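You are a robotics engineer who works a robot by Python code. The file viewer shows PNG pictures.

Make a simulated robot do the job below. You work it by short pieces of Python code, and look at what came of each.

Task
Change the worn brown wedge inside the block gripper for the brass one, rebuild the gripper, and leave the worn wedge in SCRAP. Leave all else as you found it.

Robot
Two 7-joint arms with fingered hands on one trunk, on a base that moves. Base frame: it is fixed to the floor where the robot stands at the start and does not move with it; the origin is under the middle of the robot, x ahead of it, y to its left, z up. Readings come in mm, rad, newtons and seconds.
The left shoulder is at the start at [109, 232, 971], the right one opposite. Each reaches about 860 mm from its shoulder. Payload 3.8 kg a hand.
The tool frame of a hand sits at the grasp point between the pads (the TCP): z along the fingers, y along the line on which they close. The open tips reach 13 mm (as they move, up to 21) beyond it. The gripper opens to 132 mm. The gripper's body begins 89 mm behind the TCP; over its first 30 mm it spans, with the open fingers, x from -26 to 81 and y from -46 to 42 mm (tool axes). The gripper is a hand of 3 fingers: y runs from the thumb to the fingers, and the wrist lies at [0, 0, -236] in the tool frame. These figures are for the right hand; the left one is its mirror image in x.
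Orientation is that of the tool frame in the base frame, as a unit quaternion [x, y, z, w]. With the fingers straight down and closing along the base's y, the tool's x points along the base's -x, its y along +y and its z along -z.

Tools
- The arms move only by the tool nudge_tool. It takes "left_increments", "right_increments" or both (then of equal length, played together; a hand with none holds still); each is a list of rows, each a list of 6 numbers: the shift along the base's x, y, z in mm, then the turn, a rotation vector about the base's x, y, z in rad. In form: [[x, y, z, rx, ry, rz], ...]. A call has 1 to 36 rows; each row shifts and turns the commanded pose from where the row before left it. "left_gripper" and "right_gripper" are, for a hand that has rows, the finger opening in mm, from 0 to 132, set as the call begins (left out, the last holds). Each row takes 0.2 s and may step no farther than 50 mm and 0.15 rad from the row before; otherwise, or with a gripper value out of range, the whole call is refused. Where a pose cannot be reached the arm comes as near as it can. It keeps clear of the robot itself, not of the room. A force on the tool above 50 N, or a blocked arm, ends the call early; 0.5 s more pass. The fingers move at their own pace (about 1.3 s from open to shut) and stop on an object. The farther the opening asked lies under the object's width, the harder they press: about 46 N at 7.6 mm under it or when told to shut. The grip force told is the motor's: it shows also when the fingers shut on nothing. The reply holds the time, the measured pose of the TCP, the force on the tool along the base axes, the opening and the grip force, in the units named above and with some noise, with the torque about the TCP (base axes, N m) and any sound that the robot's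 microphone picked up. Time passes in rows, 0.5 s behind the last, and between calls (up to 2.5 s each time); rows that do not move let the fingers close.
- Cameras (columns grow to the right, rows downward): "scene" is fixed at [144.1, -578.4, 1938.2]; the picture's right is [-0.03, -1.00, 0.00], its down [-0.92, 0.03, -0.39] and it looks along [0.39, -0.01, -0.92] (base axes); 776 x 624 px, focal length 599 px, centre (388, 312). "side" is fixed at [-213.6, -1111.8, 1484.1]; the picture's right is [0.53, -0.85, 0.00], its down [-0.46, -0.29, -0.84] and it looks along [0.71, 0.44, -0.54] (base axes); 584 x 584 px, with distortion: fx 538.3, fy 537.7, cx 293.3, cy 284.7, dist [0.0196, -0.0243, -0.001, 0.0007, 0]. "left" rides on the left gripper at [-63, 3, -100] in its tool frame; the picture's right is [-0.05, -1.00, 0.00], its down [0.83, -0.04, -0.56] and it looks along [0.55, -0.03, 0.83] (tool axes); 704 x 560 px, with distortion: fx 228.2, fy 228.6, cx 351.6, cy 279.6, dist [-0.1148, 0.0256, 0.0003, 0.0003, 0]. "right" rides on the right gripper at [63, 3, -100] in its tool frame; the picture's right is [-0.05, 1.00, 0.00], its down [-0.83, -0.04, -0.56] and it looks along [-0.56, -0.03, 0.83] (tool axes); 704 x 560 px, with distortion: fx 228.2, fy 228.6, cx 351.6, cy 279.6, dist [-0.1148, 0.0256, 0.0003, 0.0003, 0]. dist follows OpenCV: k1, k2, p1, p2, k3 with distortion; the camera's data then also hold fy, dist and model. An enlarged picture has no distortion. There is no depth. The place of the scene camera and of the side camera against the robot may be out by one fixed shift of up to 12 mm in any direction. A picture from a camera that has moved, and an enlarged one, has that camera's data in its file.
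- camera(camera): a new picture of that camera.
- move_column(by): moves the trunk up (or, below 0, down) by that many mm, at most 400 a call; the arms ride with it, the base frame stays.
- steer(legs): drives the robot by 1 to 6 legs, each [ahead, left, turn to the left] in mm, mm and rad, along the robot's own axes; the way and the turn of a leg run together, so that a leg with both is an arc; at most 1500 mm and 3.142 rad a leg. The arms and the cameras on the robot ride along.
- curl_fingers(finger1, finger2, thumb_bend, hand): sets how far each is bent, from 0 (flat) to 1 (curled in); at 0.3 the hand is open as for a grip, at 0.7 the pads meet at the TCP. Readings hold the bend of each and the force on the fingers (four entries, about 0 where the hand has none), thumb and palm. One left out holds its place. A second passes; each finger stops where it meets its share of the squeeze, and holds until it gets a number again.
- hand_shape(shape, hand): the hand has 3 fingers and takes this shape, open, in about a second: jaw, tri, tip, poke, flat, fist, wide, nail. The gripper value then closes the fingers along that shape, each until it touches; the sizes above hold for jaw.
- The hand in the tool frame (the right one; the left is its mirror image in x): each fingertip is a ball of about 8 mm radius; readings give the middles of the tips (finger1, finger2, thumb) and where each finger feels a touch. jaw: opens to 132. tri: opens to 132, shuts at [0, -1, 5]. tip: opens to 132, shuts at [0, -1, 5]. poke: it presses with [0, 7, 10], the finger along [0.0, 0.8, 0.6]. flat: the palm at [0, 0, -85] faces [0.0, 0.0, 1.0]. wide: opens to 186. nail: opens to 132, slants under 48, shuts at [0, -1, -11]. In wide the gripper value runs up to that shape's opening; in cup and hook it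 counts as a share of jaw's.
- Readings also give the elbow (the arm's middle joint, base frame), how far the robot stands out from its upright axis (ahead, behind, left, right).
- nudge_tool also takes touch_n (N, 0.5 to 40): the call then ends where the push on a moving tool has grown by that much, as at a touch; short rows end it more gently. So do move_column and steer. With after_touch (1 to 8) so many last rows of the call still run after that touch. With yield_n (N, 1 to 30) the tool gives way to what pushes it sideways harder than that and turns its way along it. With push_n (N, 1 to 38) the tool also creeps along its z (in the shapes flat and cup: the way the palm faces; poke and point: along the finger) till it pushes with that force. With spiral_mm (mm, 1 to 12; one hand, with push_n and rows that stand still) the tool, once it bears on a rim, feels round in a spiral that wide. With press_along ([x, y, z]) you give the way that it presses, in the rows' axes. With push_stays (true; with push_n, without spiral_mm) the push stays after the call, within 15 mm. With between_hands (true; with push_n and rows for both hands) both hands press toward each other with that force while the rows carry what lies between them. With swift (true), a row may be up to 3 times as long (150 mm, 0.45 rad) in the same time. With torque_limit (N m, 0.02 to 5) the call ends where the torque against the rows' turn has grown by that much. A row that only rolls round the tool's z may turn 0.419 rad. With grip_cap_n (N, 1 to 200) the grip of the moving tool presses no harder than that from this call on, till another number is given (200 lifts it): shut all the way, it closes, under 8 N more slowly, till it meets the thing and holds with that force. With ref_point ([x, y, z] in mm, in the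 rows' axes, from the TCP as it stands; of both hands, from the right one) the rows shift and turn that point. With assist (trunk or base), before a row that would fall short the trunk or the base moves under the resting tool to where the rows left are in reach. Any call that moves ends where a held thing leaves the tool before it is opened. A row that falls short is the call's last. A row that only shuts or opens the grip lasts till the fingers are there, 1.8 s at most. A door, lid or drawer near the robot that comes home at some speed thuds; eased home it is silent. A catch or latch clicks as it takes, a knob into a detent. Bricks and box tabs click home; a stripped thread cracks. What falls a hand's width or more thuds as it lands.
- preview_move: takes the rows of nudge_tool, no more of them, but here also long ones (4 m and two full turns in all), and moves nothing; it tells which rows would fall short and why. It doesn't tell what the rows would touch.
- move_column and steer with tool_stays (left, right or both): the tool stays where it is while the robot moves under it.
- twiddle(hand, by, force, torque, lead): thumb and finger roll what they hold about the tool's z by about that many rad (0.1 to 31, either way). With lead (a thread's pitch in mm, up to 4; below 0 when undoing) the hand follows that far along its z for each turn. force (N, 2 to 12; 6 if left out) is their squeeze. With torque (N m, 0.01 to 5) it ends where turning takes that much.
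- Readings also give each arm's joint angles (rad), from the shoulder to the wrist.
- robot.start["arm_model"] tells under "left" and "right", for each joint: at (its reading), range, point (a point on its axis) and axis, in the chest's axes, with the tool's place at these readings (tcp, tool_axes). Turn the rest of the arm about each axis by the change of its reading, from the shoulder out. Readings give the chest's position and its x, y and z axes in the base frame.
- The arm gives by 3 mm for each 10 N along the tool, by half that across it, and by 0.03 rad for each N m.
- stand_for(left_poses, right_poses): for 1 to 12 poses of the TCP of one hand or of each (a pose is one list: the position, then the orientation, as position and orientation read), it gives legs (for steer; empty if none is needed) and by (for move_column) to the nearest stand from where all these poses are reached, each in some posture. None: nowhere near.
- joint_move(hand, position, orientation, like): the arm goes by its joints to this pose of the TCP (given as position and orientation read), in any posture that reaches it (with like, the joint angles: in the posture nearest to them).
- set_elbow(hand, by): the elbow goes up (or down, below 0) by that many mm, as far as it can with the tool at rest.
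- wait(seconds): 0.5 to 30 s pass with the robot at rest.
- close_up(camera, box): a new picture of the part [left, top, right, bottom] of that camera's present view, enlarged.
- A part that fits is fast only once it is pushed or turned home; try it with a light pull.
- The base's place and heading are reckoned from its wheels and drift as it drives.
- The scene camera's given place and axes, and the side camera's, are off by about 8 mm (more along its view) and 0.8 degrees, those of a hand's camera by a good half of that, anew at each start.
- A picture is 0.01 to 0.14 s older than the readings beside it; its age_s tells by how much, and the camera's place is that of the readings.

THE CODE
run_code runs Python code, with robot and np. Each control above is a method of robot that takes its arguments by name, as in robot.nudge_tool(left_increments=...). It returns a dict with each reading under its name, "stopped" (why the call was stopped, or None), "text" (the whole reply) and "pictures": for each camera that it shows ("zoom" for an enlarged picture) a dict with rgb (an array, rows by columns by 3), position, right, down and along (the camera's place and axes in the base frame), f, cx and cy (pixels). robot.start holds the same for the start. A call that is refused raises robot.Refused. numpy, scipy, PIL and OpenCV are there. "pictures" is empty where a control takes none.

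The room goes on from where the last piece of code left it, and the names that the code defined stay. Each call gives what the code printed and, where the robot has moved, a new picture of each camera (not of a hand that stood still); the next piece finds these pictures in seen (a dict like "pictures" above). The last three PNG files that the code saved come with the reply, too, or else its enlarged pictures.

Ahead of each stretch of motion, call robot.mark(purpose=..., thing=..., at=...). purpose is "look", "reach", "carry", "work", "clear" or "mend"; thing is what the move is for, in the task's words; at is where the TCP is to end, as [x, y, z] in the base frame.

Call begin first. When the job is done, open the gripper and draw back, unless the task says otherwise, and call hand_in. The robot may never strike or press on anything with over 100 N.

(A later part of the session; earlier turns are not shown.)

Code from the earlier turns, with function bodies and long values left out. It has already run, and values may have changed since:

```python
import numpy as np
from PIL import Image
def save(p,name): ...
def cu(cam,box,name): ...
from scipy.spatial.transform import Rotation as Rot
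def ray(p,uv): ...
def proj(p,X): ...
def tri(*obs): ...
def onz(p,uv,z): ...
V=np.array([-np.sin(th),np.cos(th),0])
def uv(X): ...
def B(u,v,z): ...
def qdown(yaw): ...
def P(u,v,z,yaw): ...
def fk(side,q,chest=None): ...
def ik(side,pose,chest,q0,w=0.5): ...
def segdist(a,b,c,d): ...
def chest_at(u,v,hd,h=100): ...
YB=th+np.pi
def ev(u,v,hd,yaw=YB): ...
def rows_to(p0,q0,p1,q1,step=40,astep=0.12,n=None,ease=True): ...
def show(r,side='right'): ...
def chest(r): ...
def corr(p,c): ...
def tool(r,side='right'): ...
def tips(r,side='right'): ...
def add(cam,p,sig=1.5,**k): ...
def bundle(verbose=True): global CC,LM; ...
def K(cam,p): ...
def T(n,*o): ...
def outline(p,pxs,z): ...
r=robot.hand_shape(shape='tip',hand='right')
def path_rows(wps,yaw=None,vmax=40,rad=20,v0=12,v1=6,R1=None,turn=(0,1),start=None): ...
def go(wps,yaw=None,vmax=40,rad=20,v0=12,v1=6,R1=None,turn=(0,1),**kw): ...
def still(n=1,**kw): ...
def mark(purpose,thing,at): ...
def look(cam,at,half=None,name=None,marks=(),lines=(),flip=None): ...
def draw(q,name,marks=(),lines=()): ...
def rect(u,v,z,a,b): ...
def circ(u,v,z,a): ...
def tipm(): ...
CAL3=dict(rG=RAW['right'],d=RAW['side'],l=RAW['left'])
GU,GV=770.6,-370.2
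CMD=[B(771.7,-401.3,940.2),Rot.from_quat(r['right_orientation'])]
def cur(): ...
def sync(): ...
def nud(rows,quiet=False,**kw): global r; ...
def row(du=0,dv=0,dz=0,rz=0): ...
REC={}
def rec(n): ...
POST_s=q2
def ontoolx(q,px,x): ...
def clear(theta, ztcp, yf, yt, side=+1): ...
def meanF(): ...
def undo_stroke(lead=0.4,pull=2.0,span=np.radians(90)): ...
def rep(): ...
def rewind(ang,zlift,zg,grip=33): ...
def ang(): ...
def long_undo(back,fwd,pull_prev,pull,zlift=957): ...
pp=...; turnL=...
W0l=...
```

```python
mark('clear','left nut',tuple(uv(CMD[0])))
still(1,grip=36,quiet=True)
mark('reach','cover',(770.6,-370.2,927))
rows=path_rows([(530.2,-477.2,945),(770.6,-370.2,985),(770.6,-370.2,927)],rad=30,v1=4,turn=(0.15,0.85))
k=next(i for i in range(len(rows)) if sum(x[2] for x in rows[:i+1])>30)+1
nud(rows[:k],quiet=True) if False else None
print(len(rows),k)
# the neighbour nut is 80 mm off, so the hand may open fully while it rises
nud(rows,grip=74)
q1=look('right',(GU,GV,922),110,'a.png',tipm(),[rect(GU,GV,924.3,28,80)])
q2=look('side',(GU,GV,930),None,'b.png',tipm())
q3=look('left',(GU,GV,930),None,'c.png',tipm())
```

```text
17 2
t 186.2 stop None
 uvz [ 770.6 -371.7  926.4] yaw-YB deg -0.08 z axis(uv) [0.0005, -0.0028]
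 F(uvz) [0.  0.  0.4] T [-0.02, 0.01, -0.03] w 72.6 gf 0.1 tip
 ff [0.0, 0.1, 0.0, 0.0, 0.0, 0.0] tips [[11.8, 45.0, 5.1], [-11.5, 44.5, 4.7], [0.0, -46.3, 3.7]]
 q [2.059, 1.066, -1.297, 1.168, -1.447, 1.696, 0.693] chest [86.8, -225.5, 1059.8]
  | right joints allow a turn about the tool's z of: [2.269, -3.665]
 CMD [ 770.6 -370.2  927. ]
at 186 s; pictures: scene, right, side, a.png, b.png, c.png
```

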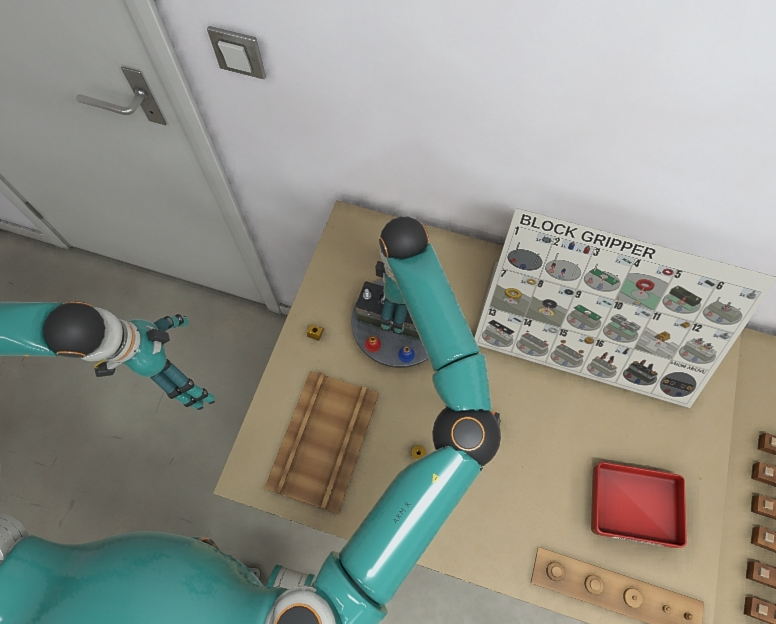

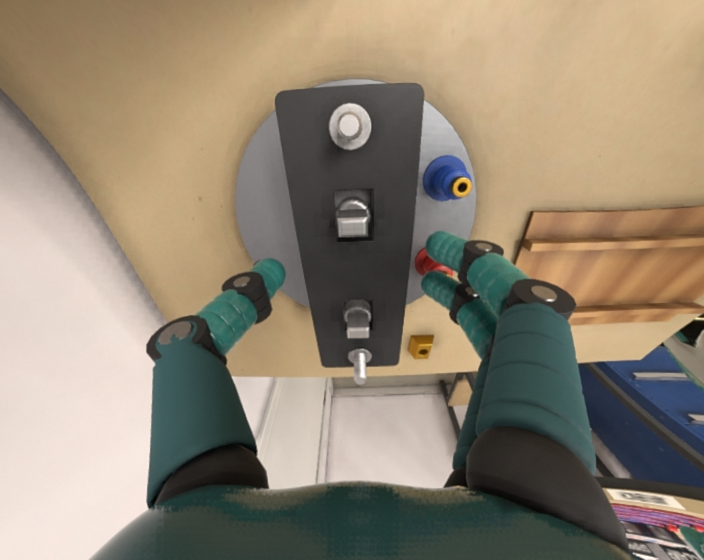

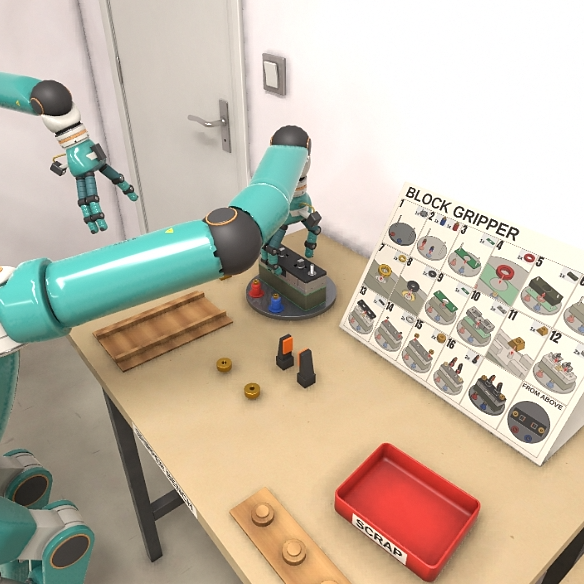

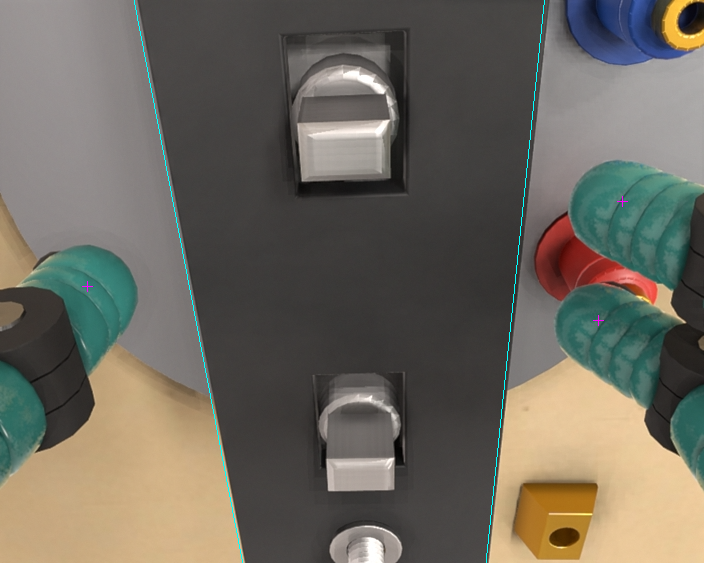

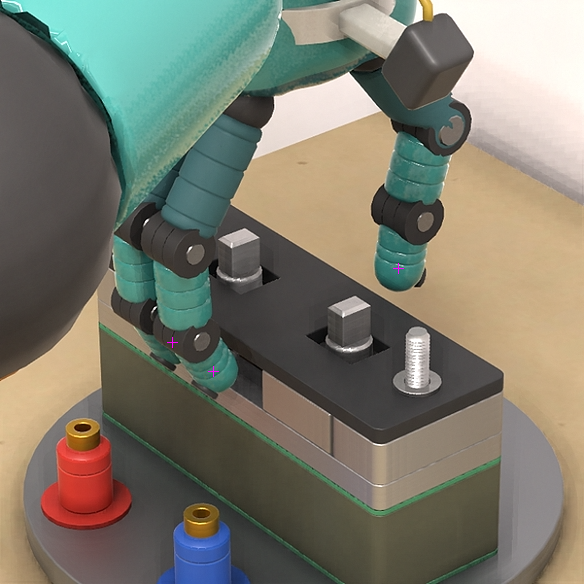

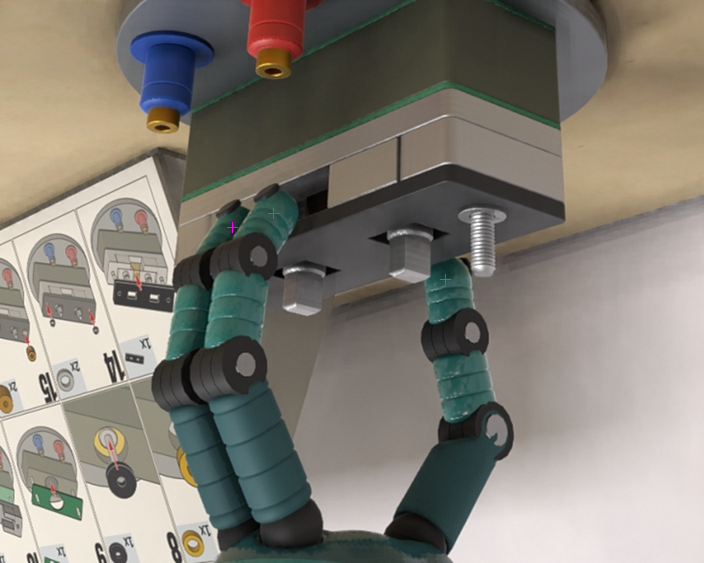

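```python
mark('work','cover',(770.6,-369.4,927))
nud([row(dv=0.8)]+[row()]*5,grip=40,grip_cap_n=20)
COV0=look('right',(GU,GV-22,924),200,'a.png');rec('cov_grasp')
q2=look('side',(GU,GV,930),None,'b.png')
q3=look('left',(GU,GV,930),None,'c.png')
```

```text
t 188.2 stop None
 uvz [ 771.3 -369.7  926.6] yaw-YB deg -0.18 z axis(uv) [0.0033, -0.0023]
 F(uvz) [-0.3  0.4  0.5] T [0.04, 0.03, 0.0] w 51.0 gf 20.1 tip
 ff [9.5, 9.3, 0.1, 0.0, 18.7, 0.0] tips [[12.1, 34.6, 4.3], [-11.6, 34.7, 5.0], [-0.1, -33.3, 4.4]]
 q [2.061, 1.066, -1.297, 1.168, -1.447, 1.696, 0.695] chest [86.8, -225.5, 1059.8]
  | left_mean force: [0.04, 0.12, -0.15]
  | right_mean force: [-0.12, 0.02, -0.06]
  | right_touch: [[12.1, 30.2, 5.3], [-11.1, 27.8, 5.5], [0.0, -26.4, 3.9]]
  | right joints allow a turn about the tool's z of: [2.269, -3.665]
 CMD [ 770.6 -369.4  927. ]
at 188 s; pictures: scene, right, side, a.png, b.png, c.png
```

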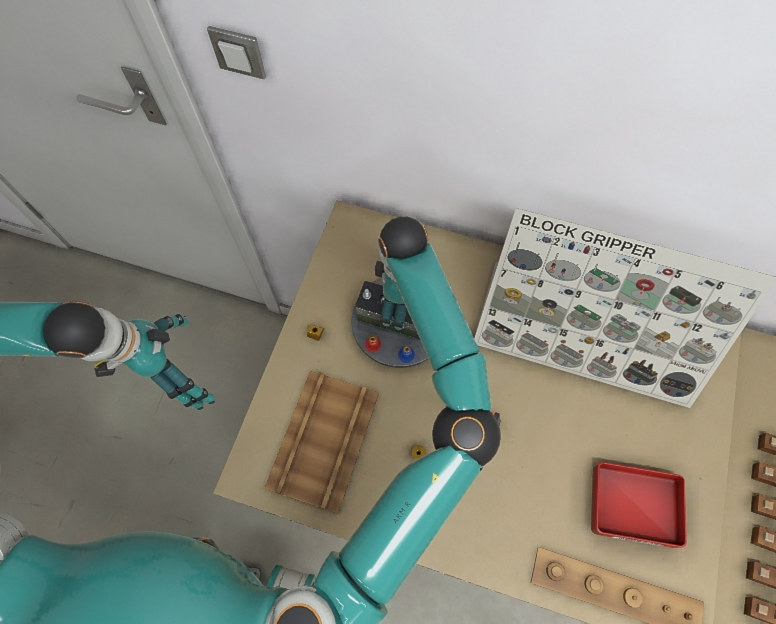

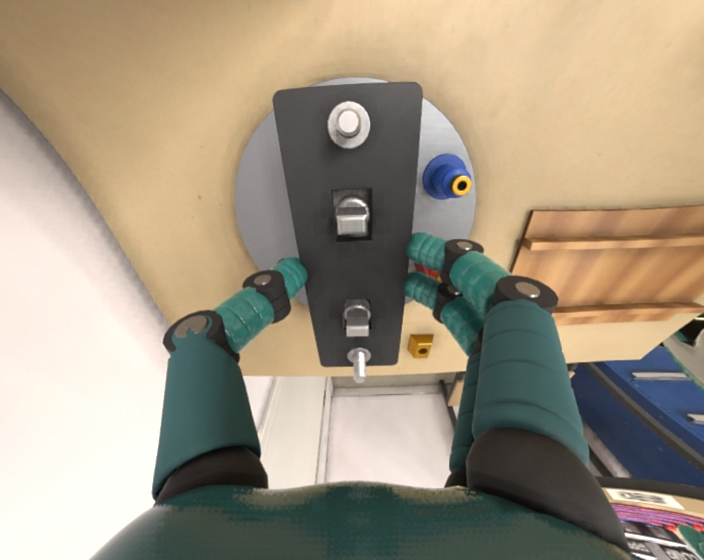

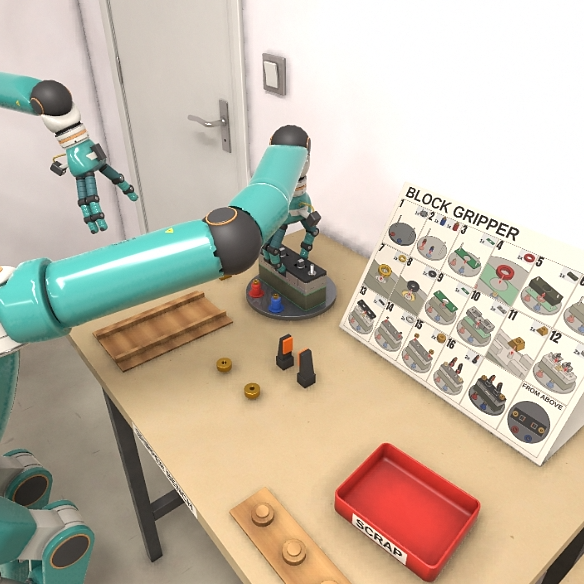

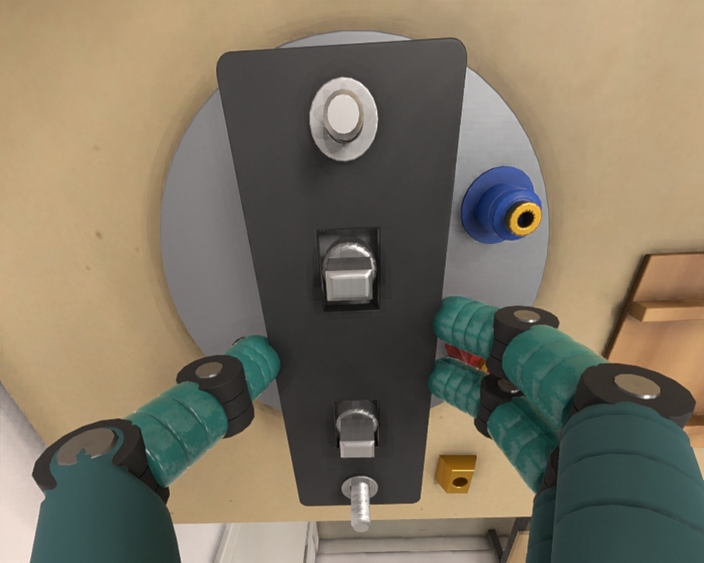

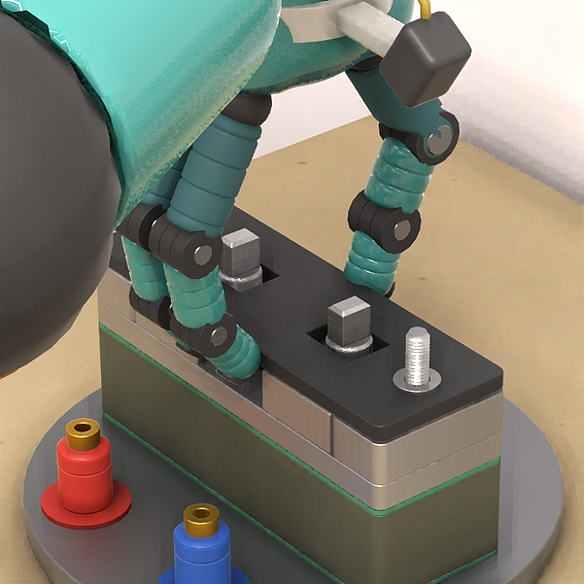

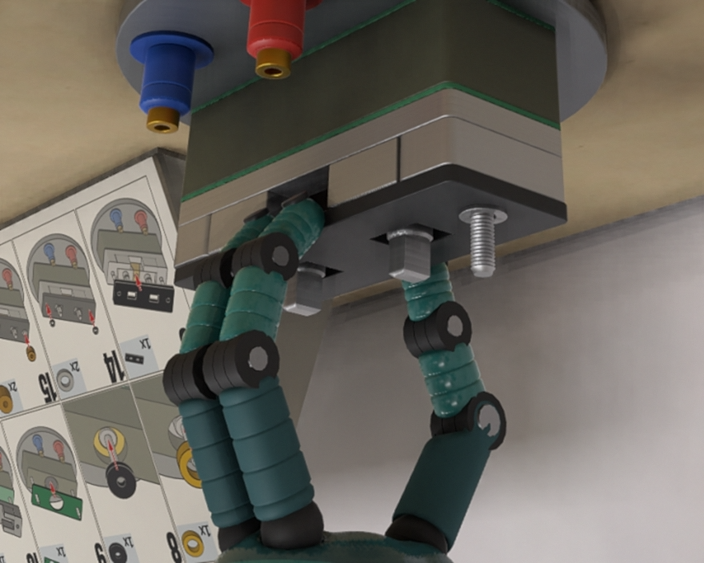

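```python
COV0w=look('right',(GU,-436,926),None,'a.png')
nud([row(dz=1.5)]*2+[row(dz=2.5)]*3+[row()]*2,touch_n=8)
q1=look('right',(GU,GV-22,934),200,'b.png')
q3=look('left',(GU,GV,930),None,'c.png')
```

```text
t 189.7 stop stopped in row 5 (right hand): the force on the tool changed by as much as was asked; the commanded pose now lies on the row's line, as far along as the tool got
 uvz [ 770.6 -370.7  938.3] yaw-YB deg -0.02 z axis(uv) [0.0044, -0.0007]
 F(uvz) [-1.1 -1.5  8.4] T [0.05, 0.24, 0.03] w 39.6 gf 0.1 tip
 ff [0.0, 0.1, 0.0, 0.0, 0.0, 0.1] tips [[12.1, 27.0, 5.1], [-11.7, 27.9, 5.1], [0.4, -29.2, 4.4]]
 q [2.077, 1.063, -1.292, 1.155, -1.442, 1.716, 0.688] chest [85.5, -227.1, 1059.1]
  | right joints allow a turn about the tool's z of: [2.269, -3.665]
  | stopped in row 5 (right hand): the force on the tool changed by as much as was asked; the commanded pose now lies on the row's line, as far along as the tool got
 CMD [ 770.6 -370.7  938.3]
at 190 s; pictures: scene, right, side, a.png, b.png, c.png
```

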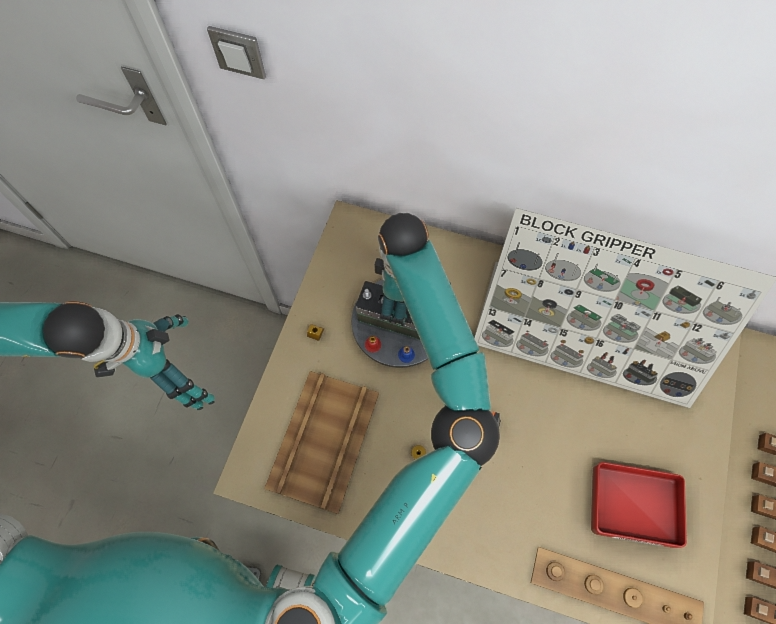

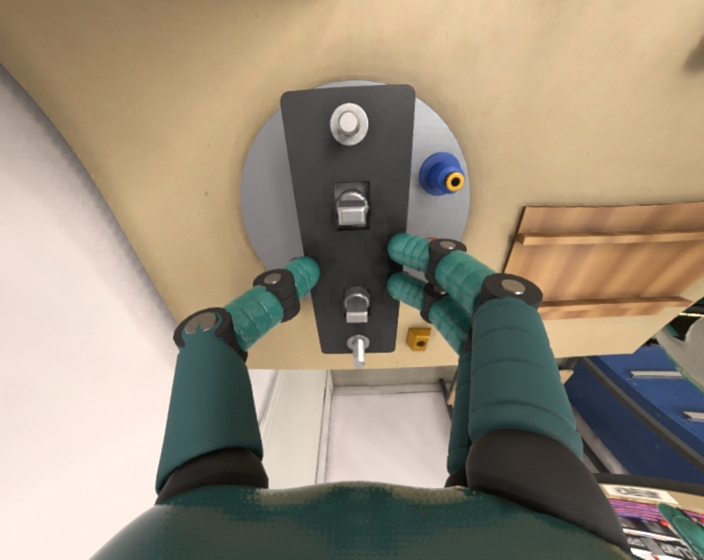

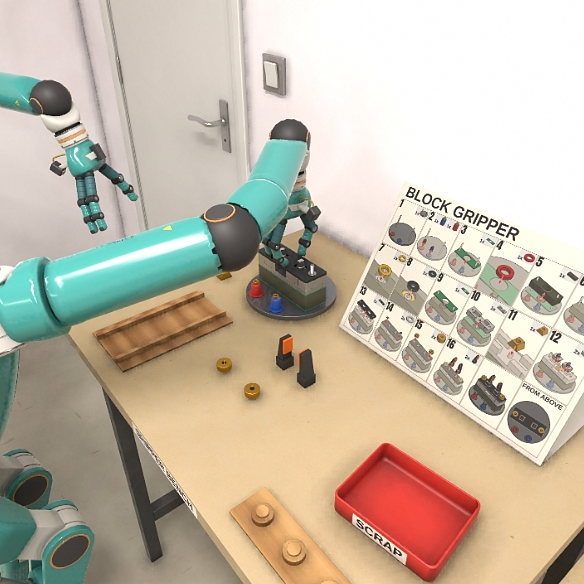

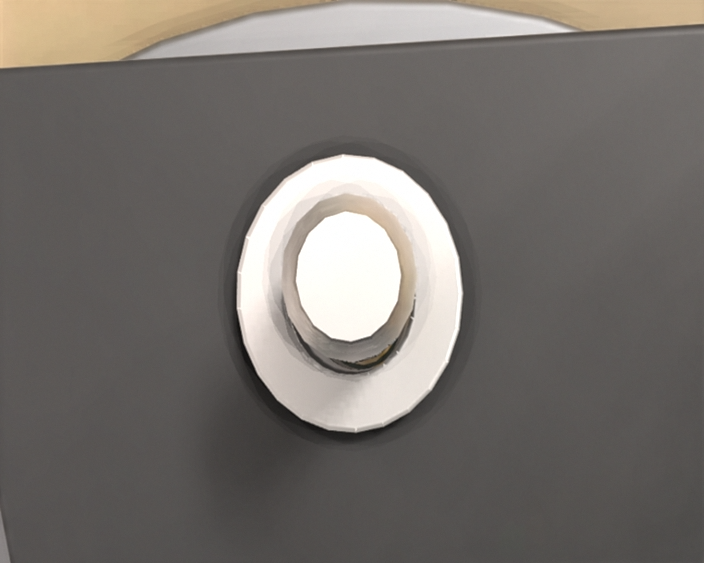

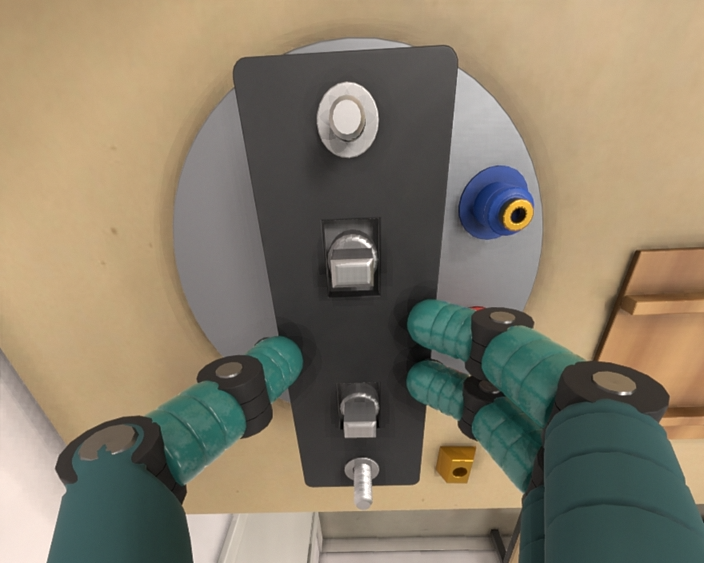

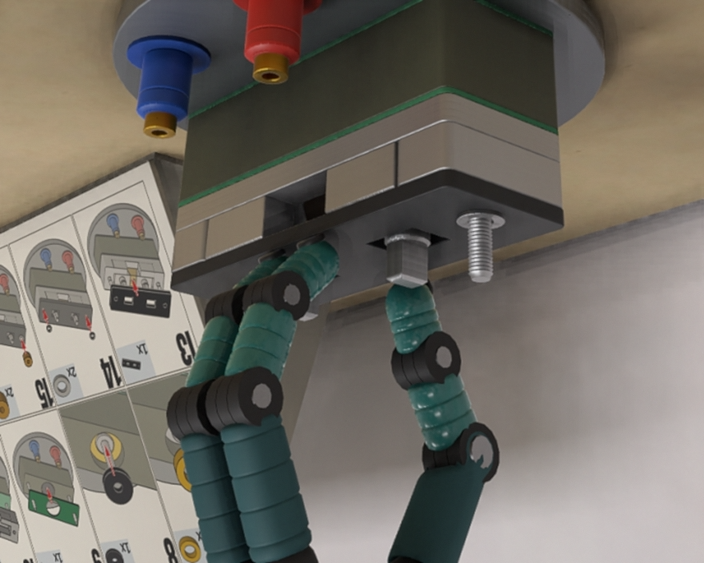

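```python
qn=look('side',(GU,GV,930),None,'a.png')
def crop(q,box,s=4): 
    im=Image.fromarray(np.asarray(q['rgb']).astype('uint8')).crop(box);return im.resize((im.width*s,im.height*s),Image.LANCZOS)
def side_by(ims,name):
    W=sum(i.width for i in ims);o=Image.new('RGB',(W,max(i.height for i in ims)));x=0
    for i in ims: o.paste(i,(x,0));x+=i.width
    o.save(name)
def around(q,at,h=60,s=3):
    c=proj(q,B(*at));return crop(q,(int(c[0]-h),int(c[1]-h),int(c[0]+h),int(c[1]+h)),s)
old=POST_s
side_by([around(x,(765,-440,925),80,2) for x in (K('side',CAL3['d']),q2,qn)],'b.png')
ql=look('left',(GU,GV,930),None,'a.png')
side_by([around(x,(770,-300,925),100,2) for x in (W0l,K('left',REC['cov_grasp']['z']['left']),ql)],'c.png')
print(robot.camera(camera='right').keys())
```

```text
dict_keys(['stopped', 'text', 'taken', 'pictures'])
at 190 s; pictures: b.png, a.png, c.png
```

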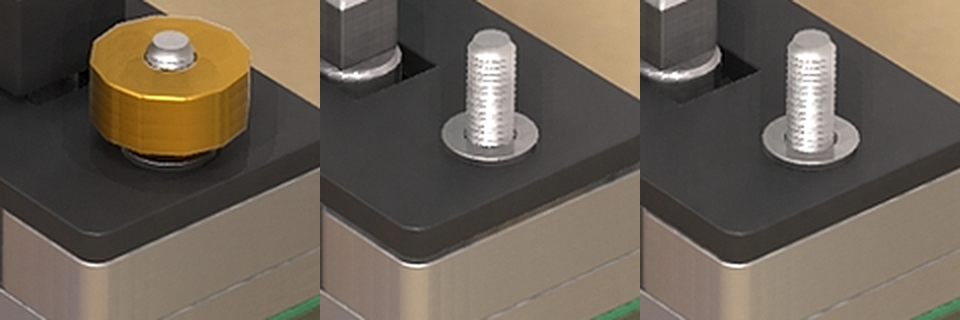

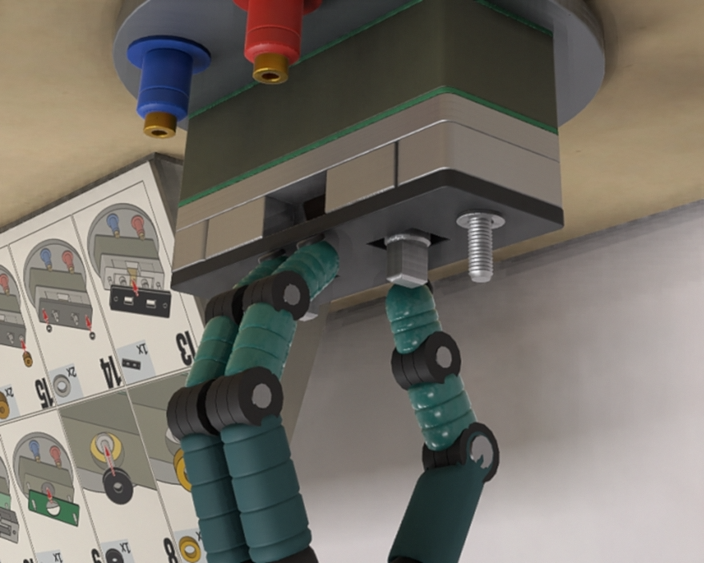

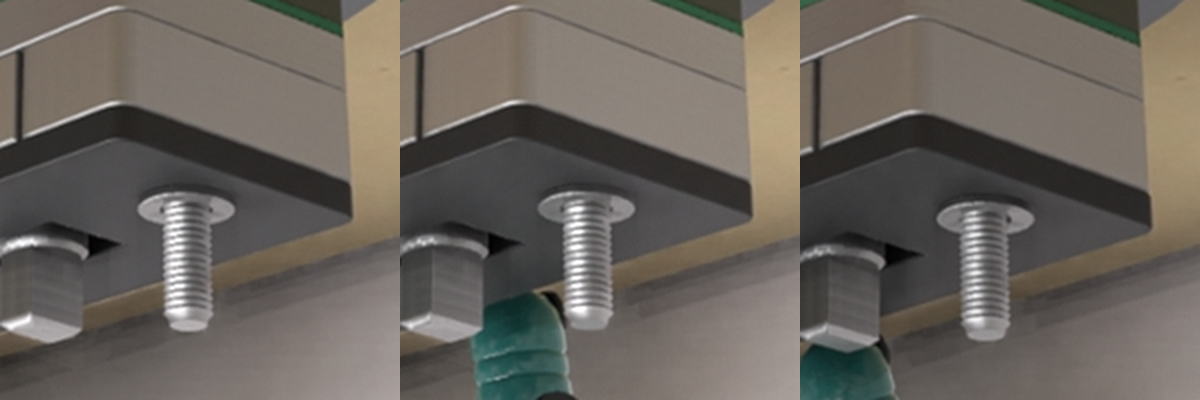

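```python
mark('mend','cover',(770.8,-370.2,924.5))
nud([row(dz=2),row(),row()]+path_rows([(770.8,-370.2,924.5)],start=(CMD[0]+B(0,0,2),CMD[1]),v0=6,v1=3),grip=72)
nud([row()]*5,grip=44,grip_cap_n=20)
COV0=look('right',(GU,GV-22,924),200,'a.png');rec('cov_grasp')
q2=look('side',(GU,GV,930),None,'b.png')
q3=look('left',(GU,GV,930),None,'c.png')
```

```text
t 191.2 stop None
 uvz [ 769.7 -369.5  919.4] yaw-YB deg -0.18 z axis(uv) [0.0049, -0.0035]
 F(uvz) [-0.   0.1  0.5] T [0.01, 0.01, 0.03] w 71.7 gf 0.1 tip
 ff [0.0, 0.1, 0.1, 0.0, 0.0, 0.0] tips [[12.0, 44.3, 4.9], [-12.2, 43.8, 4.7], [0.7, -44.5, 4.1]]
 q [2.049, 1.065, -1.295, 1.175, -1.452, 1.686, 0.7] chest [86.5, -226.4, 1059.3]
  | right joints allow a turn about the tool's z of: [2.269, -3.665]
 CMD [ 770.8 -370.2  924.5]
t 193.3 stop None
 uvz [ 771.7 -369.9  919.9] yaw-YB deg -0.18 z axis(uv) [0.0049, -0.0035]
 F(uvz) [ 2.5 -0.5  0.5] T [-0.04, 0.0, 0.12] w 43.5 gf 1.5 tip
 ff [0.1, 0.1, 0.1, 0.1, 0.0, 0.1] tips [[12.3, 27.6, 4.6], [-11.8, 28.5, 4.6], [0.5, -31.2, 4.1]]
 q [2.047, 1.065, -1.295, 1.175, -1.452, 1.684, 0.696] chest [86.7, -226.6, 1059.3]
  | left_mean force: [0.07, 0.05, -0.13]
  | right_mean force: [2.04, -0.84, 0.01]
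  | right joints allow a turn about the tool's z of: [2.269, -3.665]
 CMD [ 770.8 -370.2  924.5]
at 193 s; pictures: scene, right, side, a.png, b.png, c.png
```

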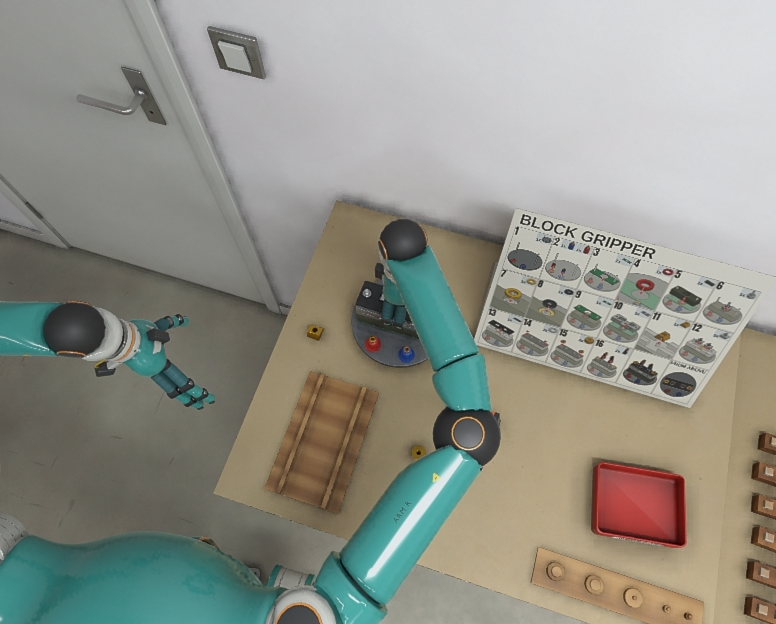

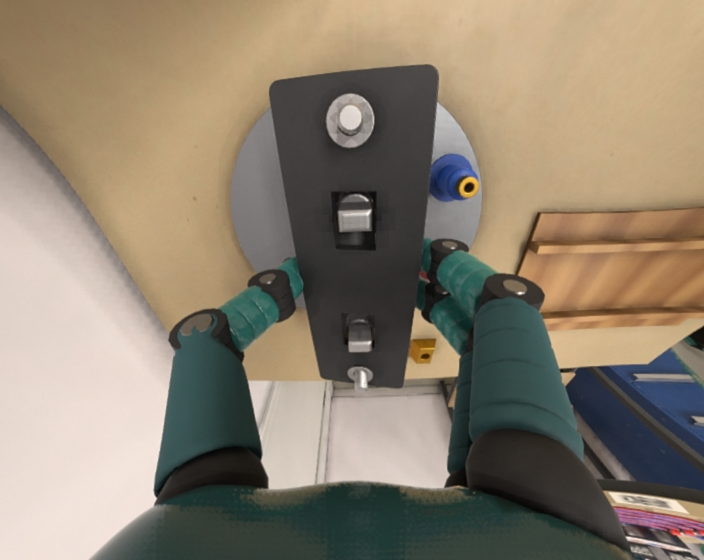

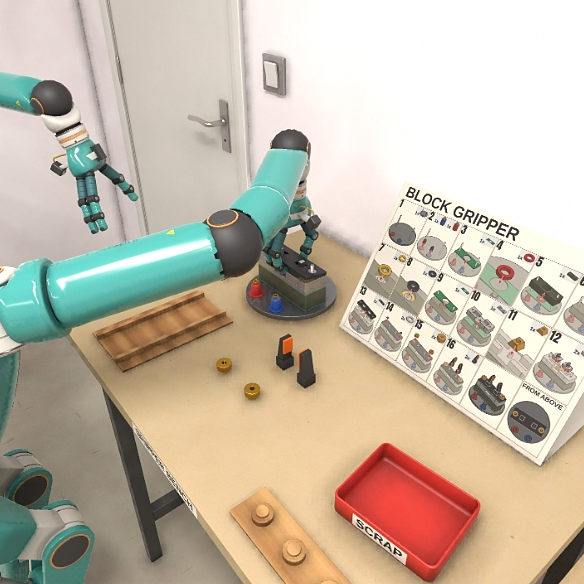

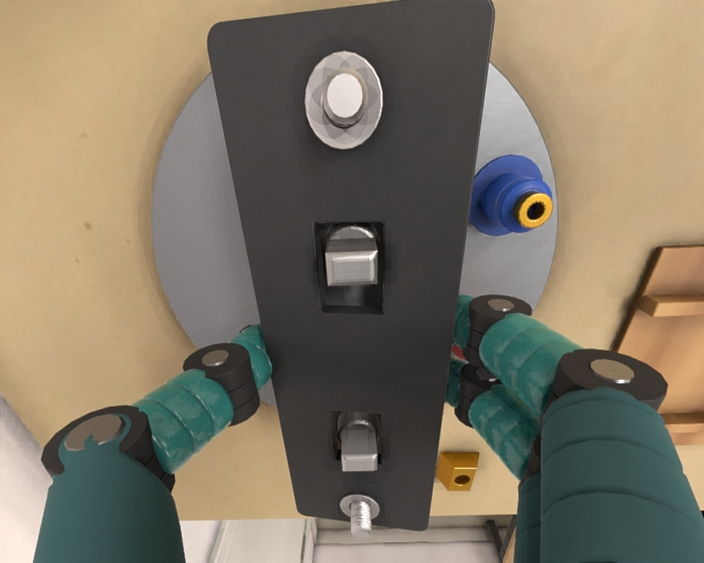

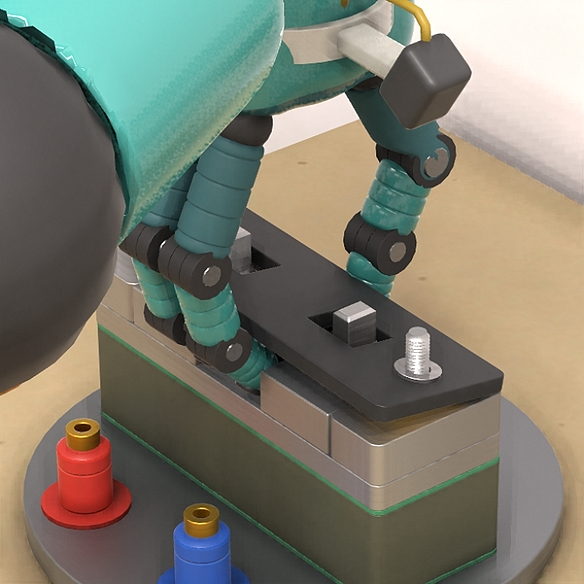

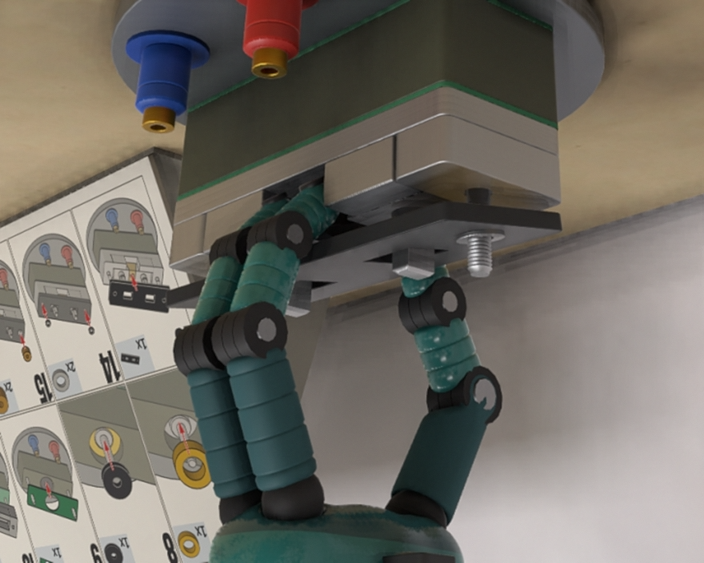

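```python
CMD[0]=B(770.8,-370.2,919.7)
nud([row()],grip=52,quiet=True)
nud([row(),row(dz=3),row(dz=2.6),row()],grip=66)
def tipn(w=None,side='right'):
    p,R=tool(r);w=r['right_gripper_width'] if w is None else w;y=w/2+8.3
    return [tuple(uv(p+R@np.array(t))) for t in ([12,y,5],[-12,y,5],[0,-y,4.2])]
q1=look('right',(GU,GV-22,924),200,'a.png')
q2=look('side',(GU,GV,930),None,'b.png',tipn(),[rect(GU,GV,924.3,28,80),rect(GU,GV,919.3,28,80)])
q3=look('left',(GU,GV,930),None,'c.png',tipn(),[rect(GU,GV,924.3,28,80),rect(GU,GV,919.3,28,80)])
```

```text
t 195.7 stop None
 uvz [ 771.6 -369.3  925.4] yaw-YB deg -0.18 z axis(uv) [0.0033, -0.0023]
 F(uvz) [ 0.2 -0.8 -0.5] T [0.03, 0.02, -0.02] w 65.8 gf 0.2 tip
 ff [0.0, 0.0, 0.1, 0.0, 0.0, 0.0] tips [[12.6, 41.2, 5.8], [-11.9, 40.1, 6.1], [0.2, -41.8, 3.7]]
 q [2.056, 1.063, -1.293, 1.168, -1.449, 1.695, 0.695] chest [86.5, -226.4, 1059.3]
  | right joints allow a turn about the tool's z of: [2.269, -3.665]
 CMD [ 770.8 -370.2  925.3]
at 196 s; pictures: scene, right, side, a.png, b.png, c.png
```

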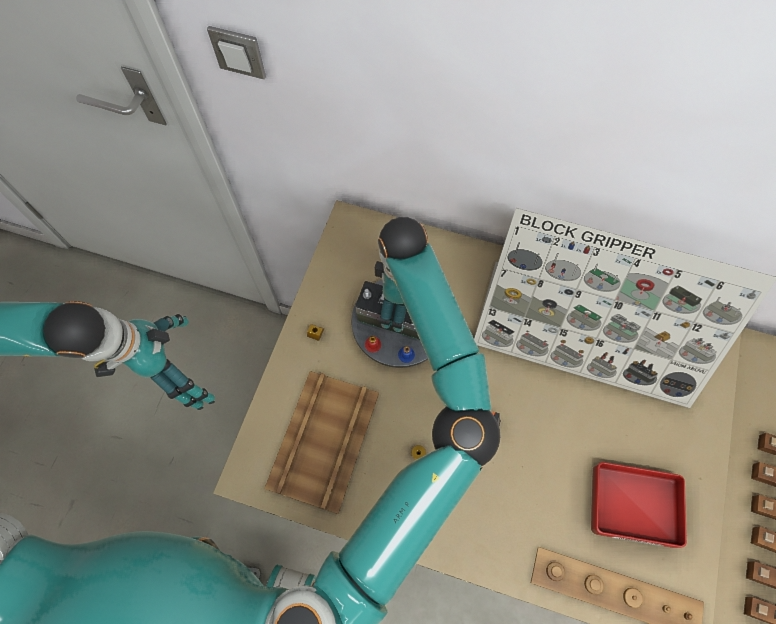

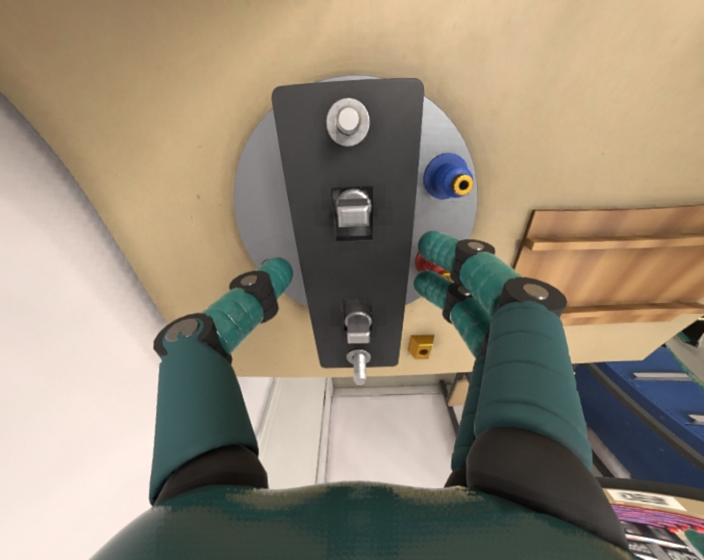

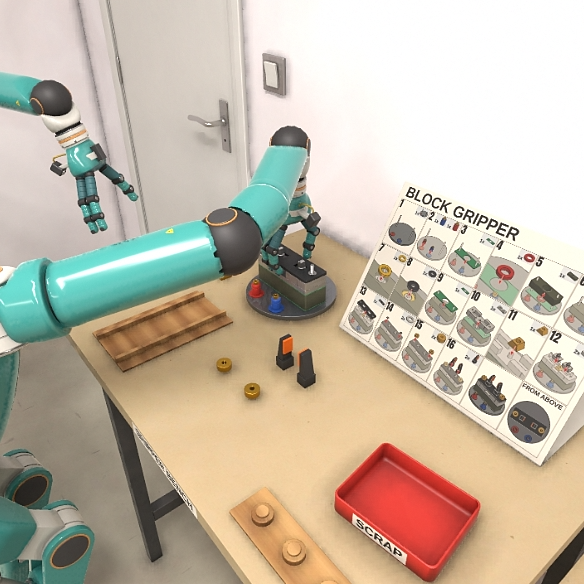

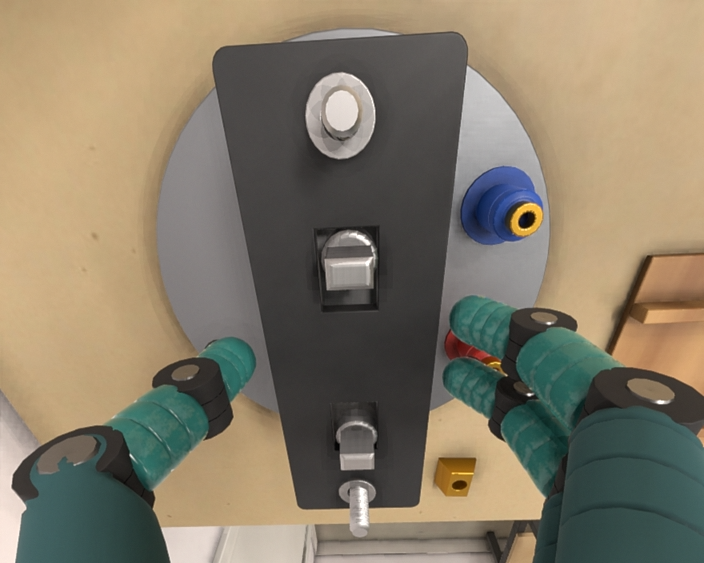

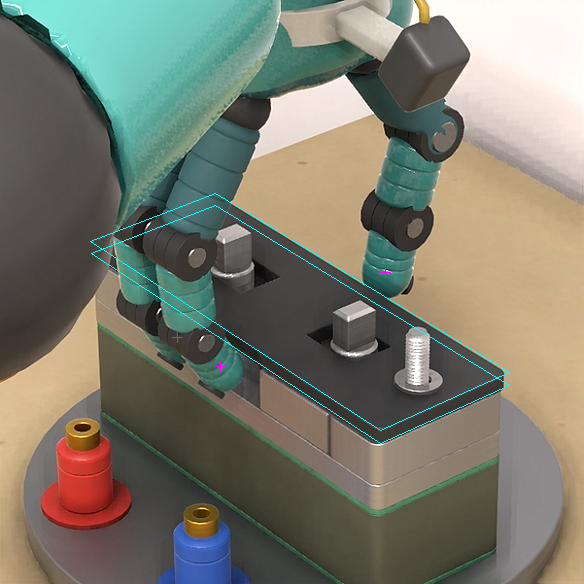

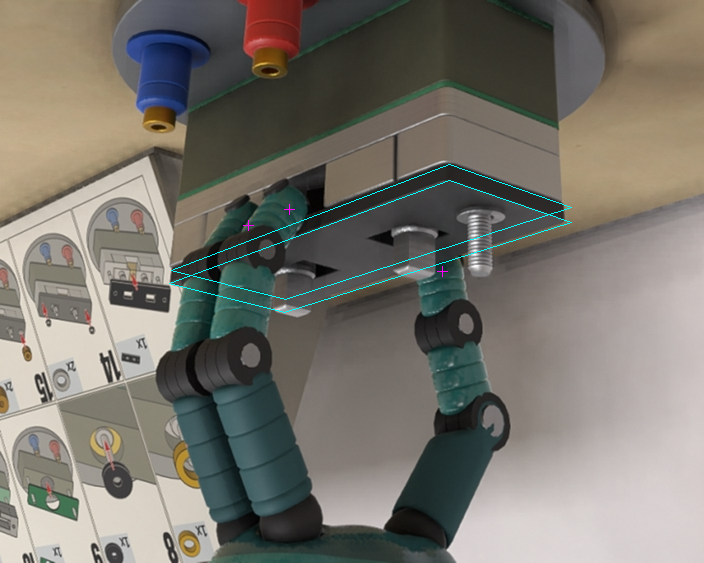

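```python
mark('work','cover',(770.8,-370.2,930))
nud([row()]*4,grip=46,grip_cap_n=9)
q1=look('right',(GU,GV-22,924),200,'a.png');COV0=q1;rec('cov_grasp')
nud([row(dz=1.4)]*3+[row()]*2,touch_n=6)
q2=look('side',(GU,GV,930),None,'b.png')
q3=look('left',(GU,GV,930),None,'c.png')
```

```text
t 197.3 stop None
 uvz [ 771.1 -369.2  925. ] yaw-YB deg -0.18 z axis(uv) [0.0033, -0.0023]
 F(uvz) [-1.8 -0.1  0.6] T [0.0, 0.0, 0.02] w 51.7 gf 8.9 tip
 ff [4.8, 4.6, 0.0, 0.0, 7.3, 0.0] tips [[12.2, 33.5, 4.6], [-12.5, 34.0, 5.4], [-0.4, -34.8, 4.2]]
 q [2.056, 1.065, -1.293, 1.169, -1.449, 1.695, 0.696] chest [86.4, -226.4, 1059.3]
  | left_mean force: [0.13, 0.04, 0.26]
  | right_mean force: [-1.17, 0.45, -0.01]
  | right_touch: [[11.5, 28.6, 5.8], [-10.9, 28.5, 5.2], [0.2, -27.9, 3.4]]
  | right joints allow a turn about the tool's z of: [2.269, -3.665]
 CMD [ 770.8 -370.2  925.3]
t 198.7 stop stopped in row 4 (right hand): the force on the tool changed by as much as was asked; the commanded pose now lies on the row's line, as far along as the tool got
 uvz [ 768.6 -370.5  935.3] yaw-YB deg -0.18 z axis(uv) [0.0016, -0.0012]
 F(uvz) [-0.7  0.3  2.6] T [0.01, 0.09, -0.03] w 41.1 gf 4.1 tip
 ff [0.7, 0.8, 0.1, 0.1, 0.3, 0.0] tips [[12.4, 28.0, 5.1], [-11.2, 28.3, 5.5], [0.1, -26.4, 2.7]]
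 q [2.073, 1.063, -1.288, 1.157, -1.443, 1.717, 0.691] chest [86.1, -226.2, 1059.3]
  | right_touch: [[11.3, 28.0, 13.0], [-12.1, 27.3, 13.4], -]
  | right joints allow a turn about the tool's z of: [2.269, -3.665]
  | stopped in row 4 (right hand): the force on the tool changed by as much as was asked; the commanded pose now lies on the row's line, as far along as the tool got
 CMD [ 768.6 -370.5  935.3]
at 199 s; pictures: scene, right, side, a.png, b.png, c.png
```

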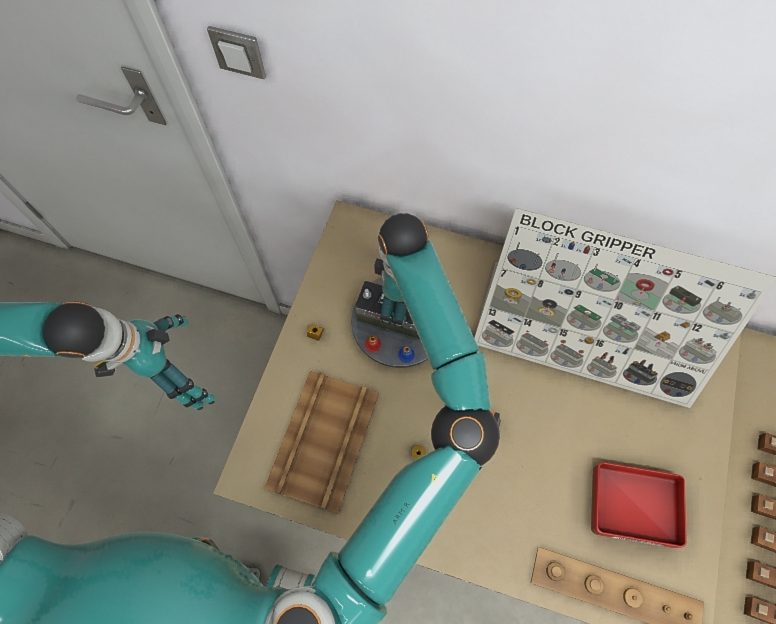

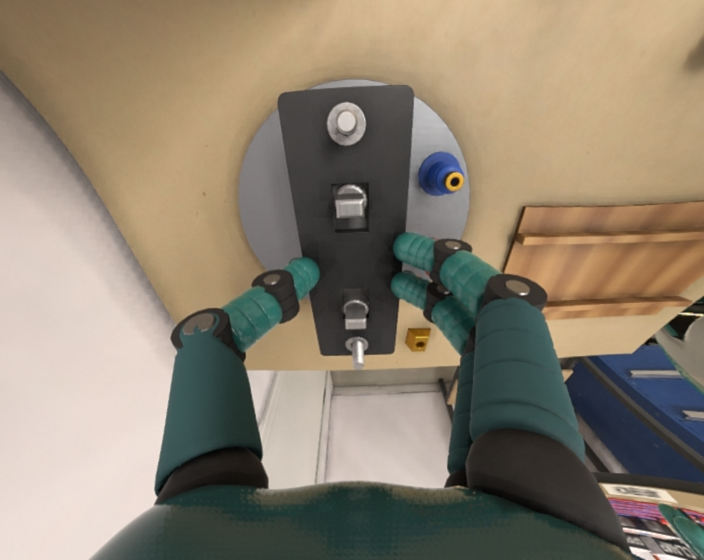

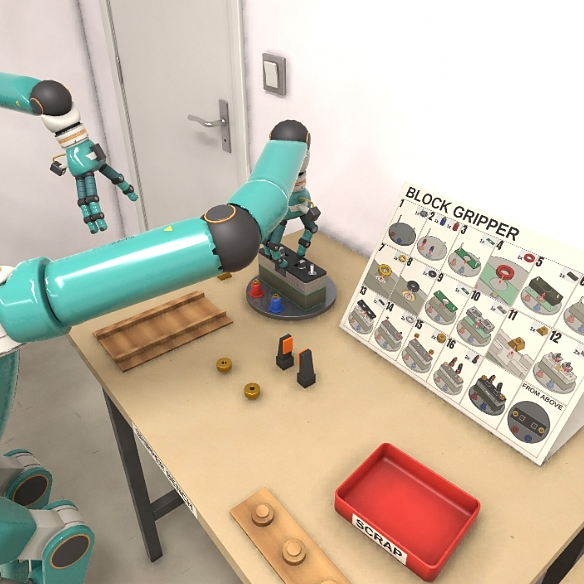

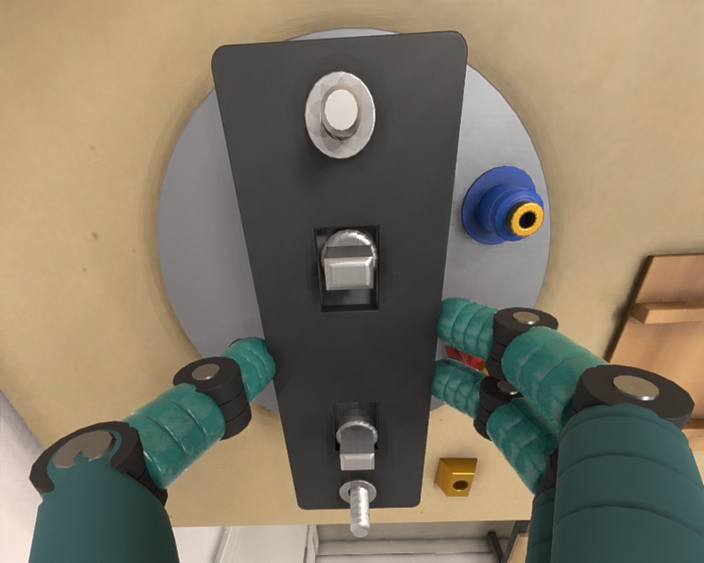

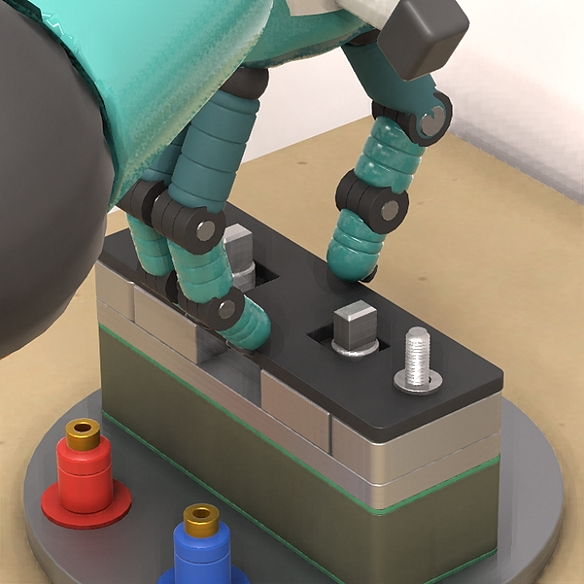

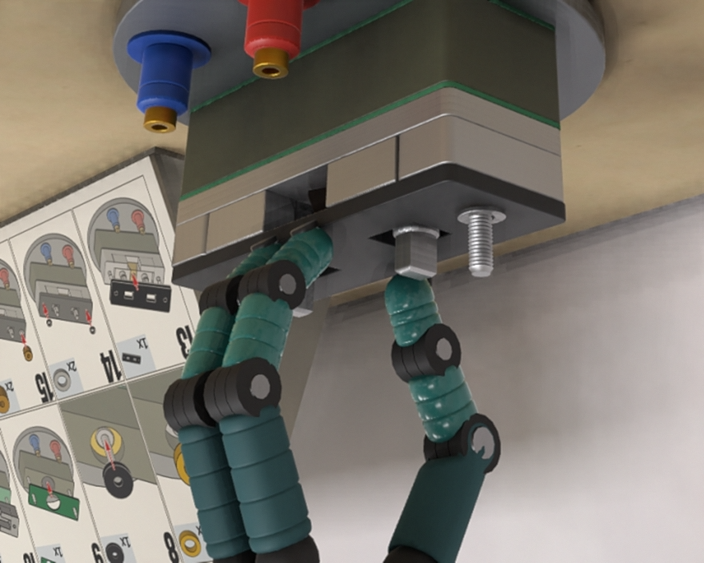

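```python
mark('mend','cover',(770.8,-370.2,923))
CMD[0]=B(768.6,-370.5,934.5)
RP=Rot.from_rotvec(V*np.radians(1.4))*Rot.from_quat(qdown(YB))
nud([row(dz=1.5),row()]+path_rows([(770.3,-370.2,923.5)],start=(CMD[0]+B(0,0,1.5),CMD[1]),v0=6,v1=3,R1=RP)+[row()],grip=66)
q1=look('right',(GU,GV-22,924),200,'a.png')
q2=look('side',(GU,GV,930),None,'b.png',tipn(),[rect(GU,GV,924.3,28,80),rect(GU,GV,919.3,28,80)])
q3=look('left',(GU,GV,930),None,'c.png',tipn(),[rect(GU,GV,924.3,28,80),rect(GU,GV,919.3,28,80)])
print(np.array(tipn()))
```

```text
t 199.9 stop None
 uvz [ 771.5 -370.3  921.8] yaw-YB deg -0.18 z axis(uv) [-0.0188, 0.0011]
 F(uvz) [ 0.  -0.3 -0.3] T [0.0, -0.01, 0.01] w 66.4 gf 0.0 tip
 ff [0.0, 0.0, 0.0, 0.0, 0.0, 0.0] tips [[11.8, 41.3, 6.3], [-12.2, 41.6, 6.4], [0.2, -42.2, 4.6]]
 q [2.054, 1.045, -1.293, 1.131, -1.443, 1.709, 0.677] chest [86.4, -226.4, 1059.3]
  | right joints allow a turn about the tool's z of: [2.269, -3.665]
 CMD [ 770.3 -370.2  923.5]
[[ 729.9 -382.1  917.6]
 [ 729.9 -358.1  917.6]
 [ 812.9 -370.4  916.8]]
at 200 s; pictures: scene, right, side, a.png, b.png, c.png
```

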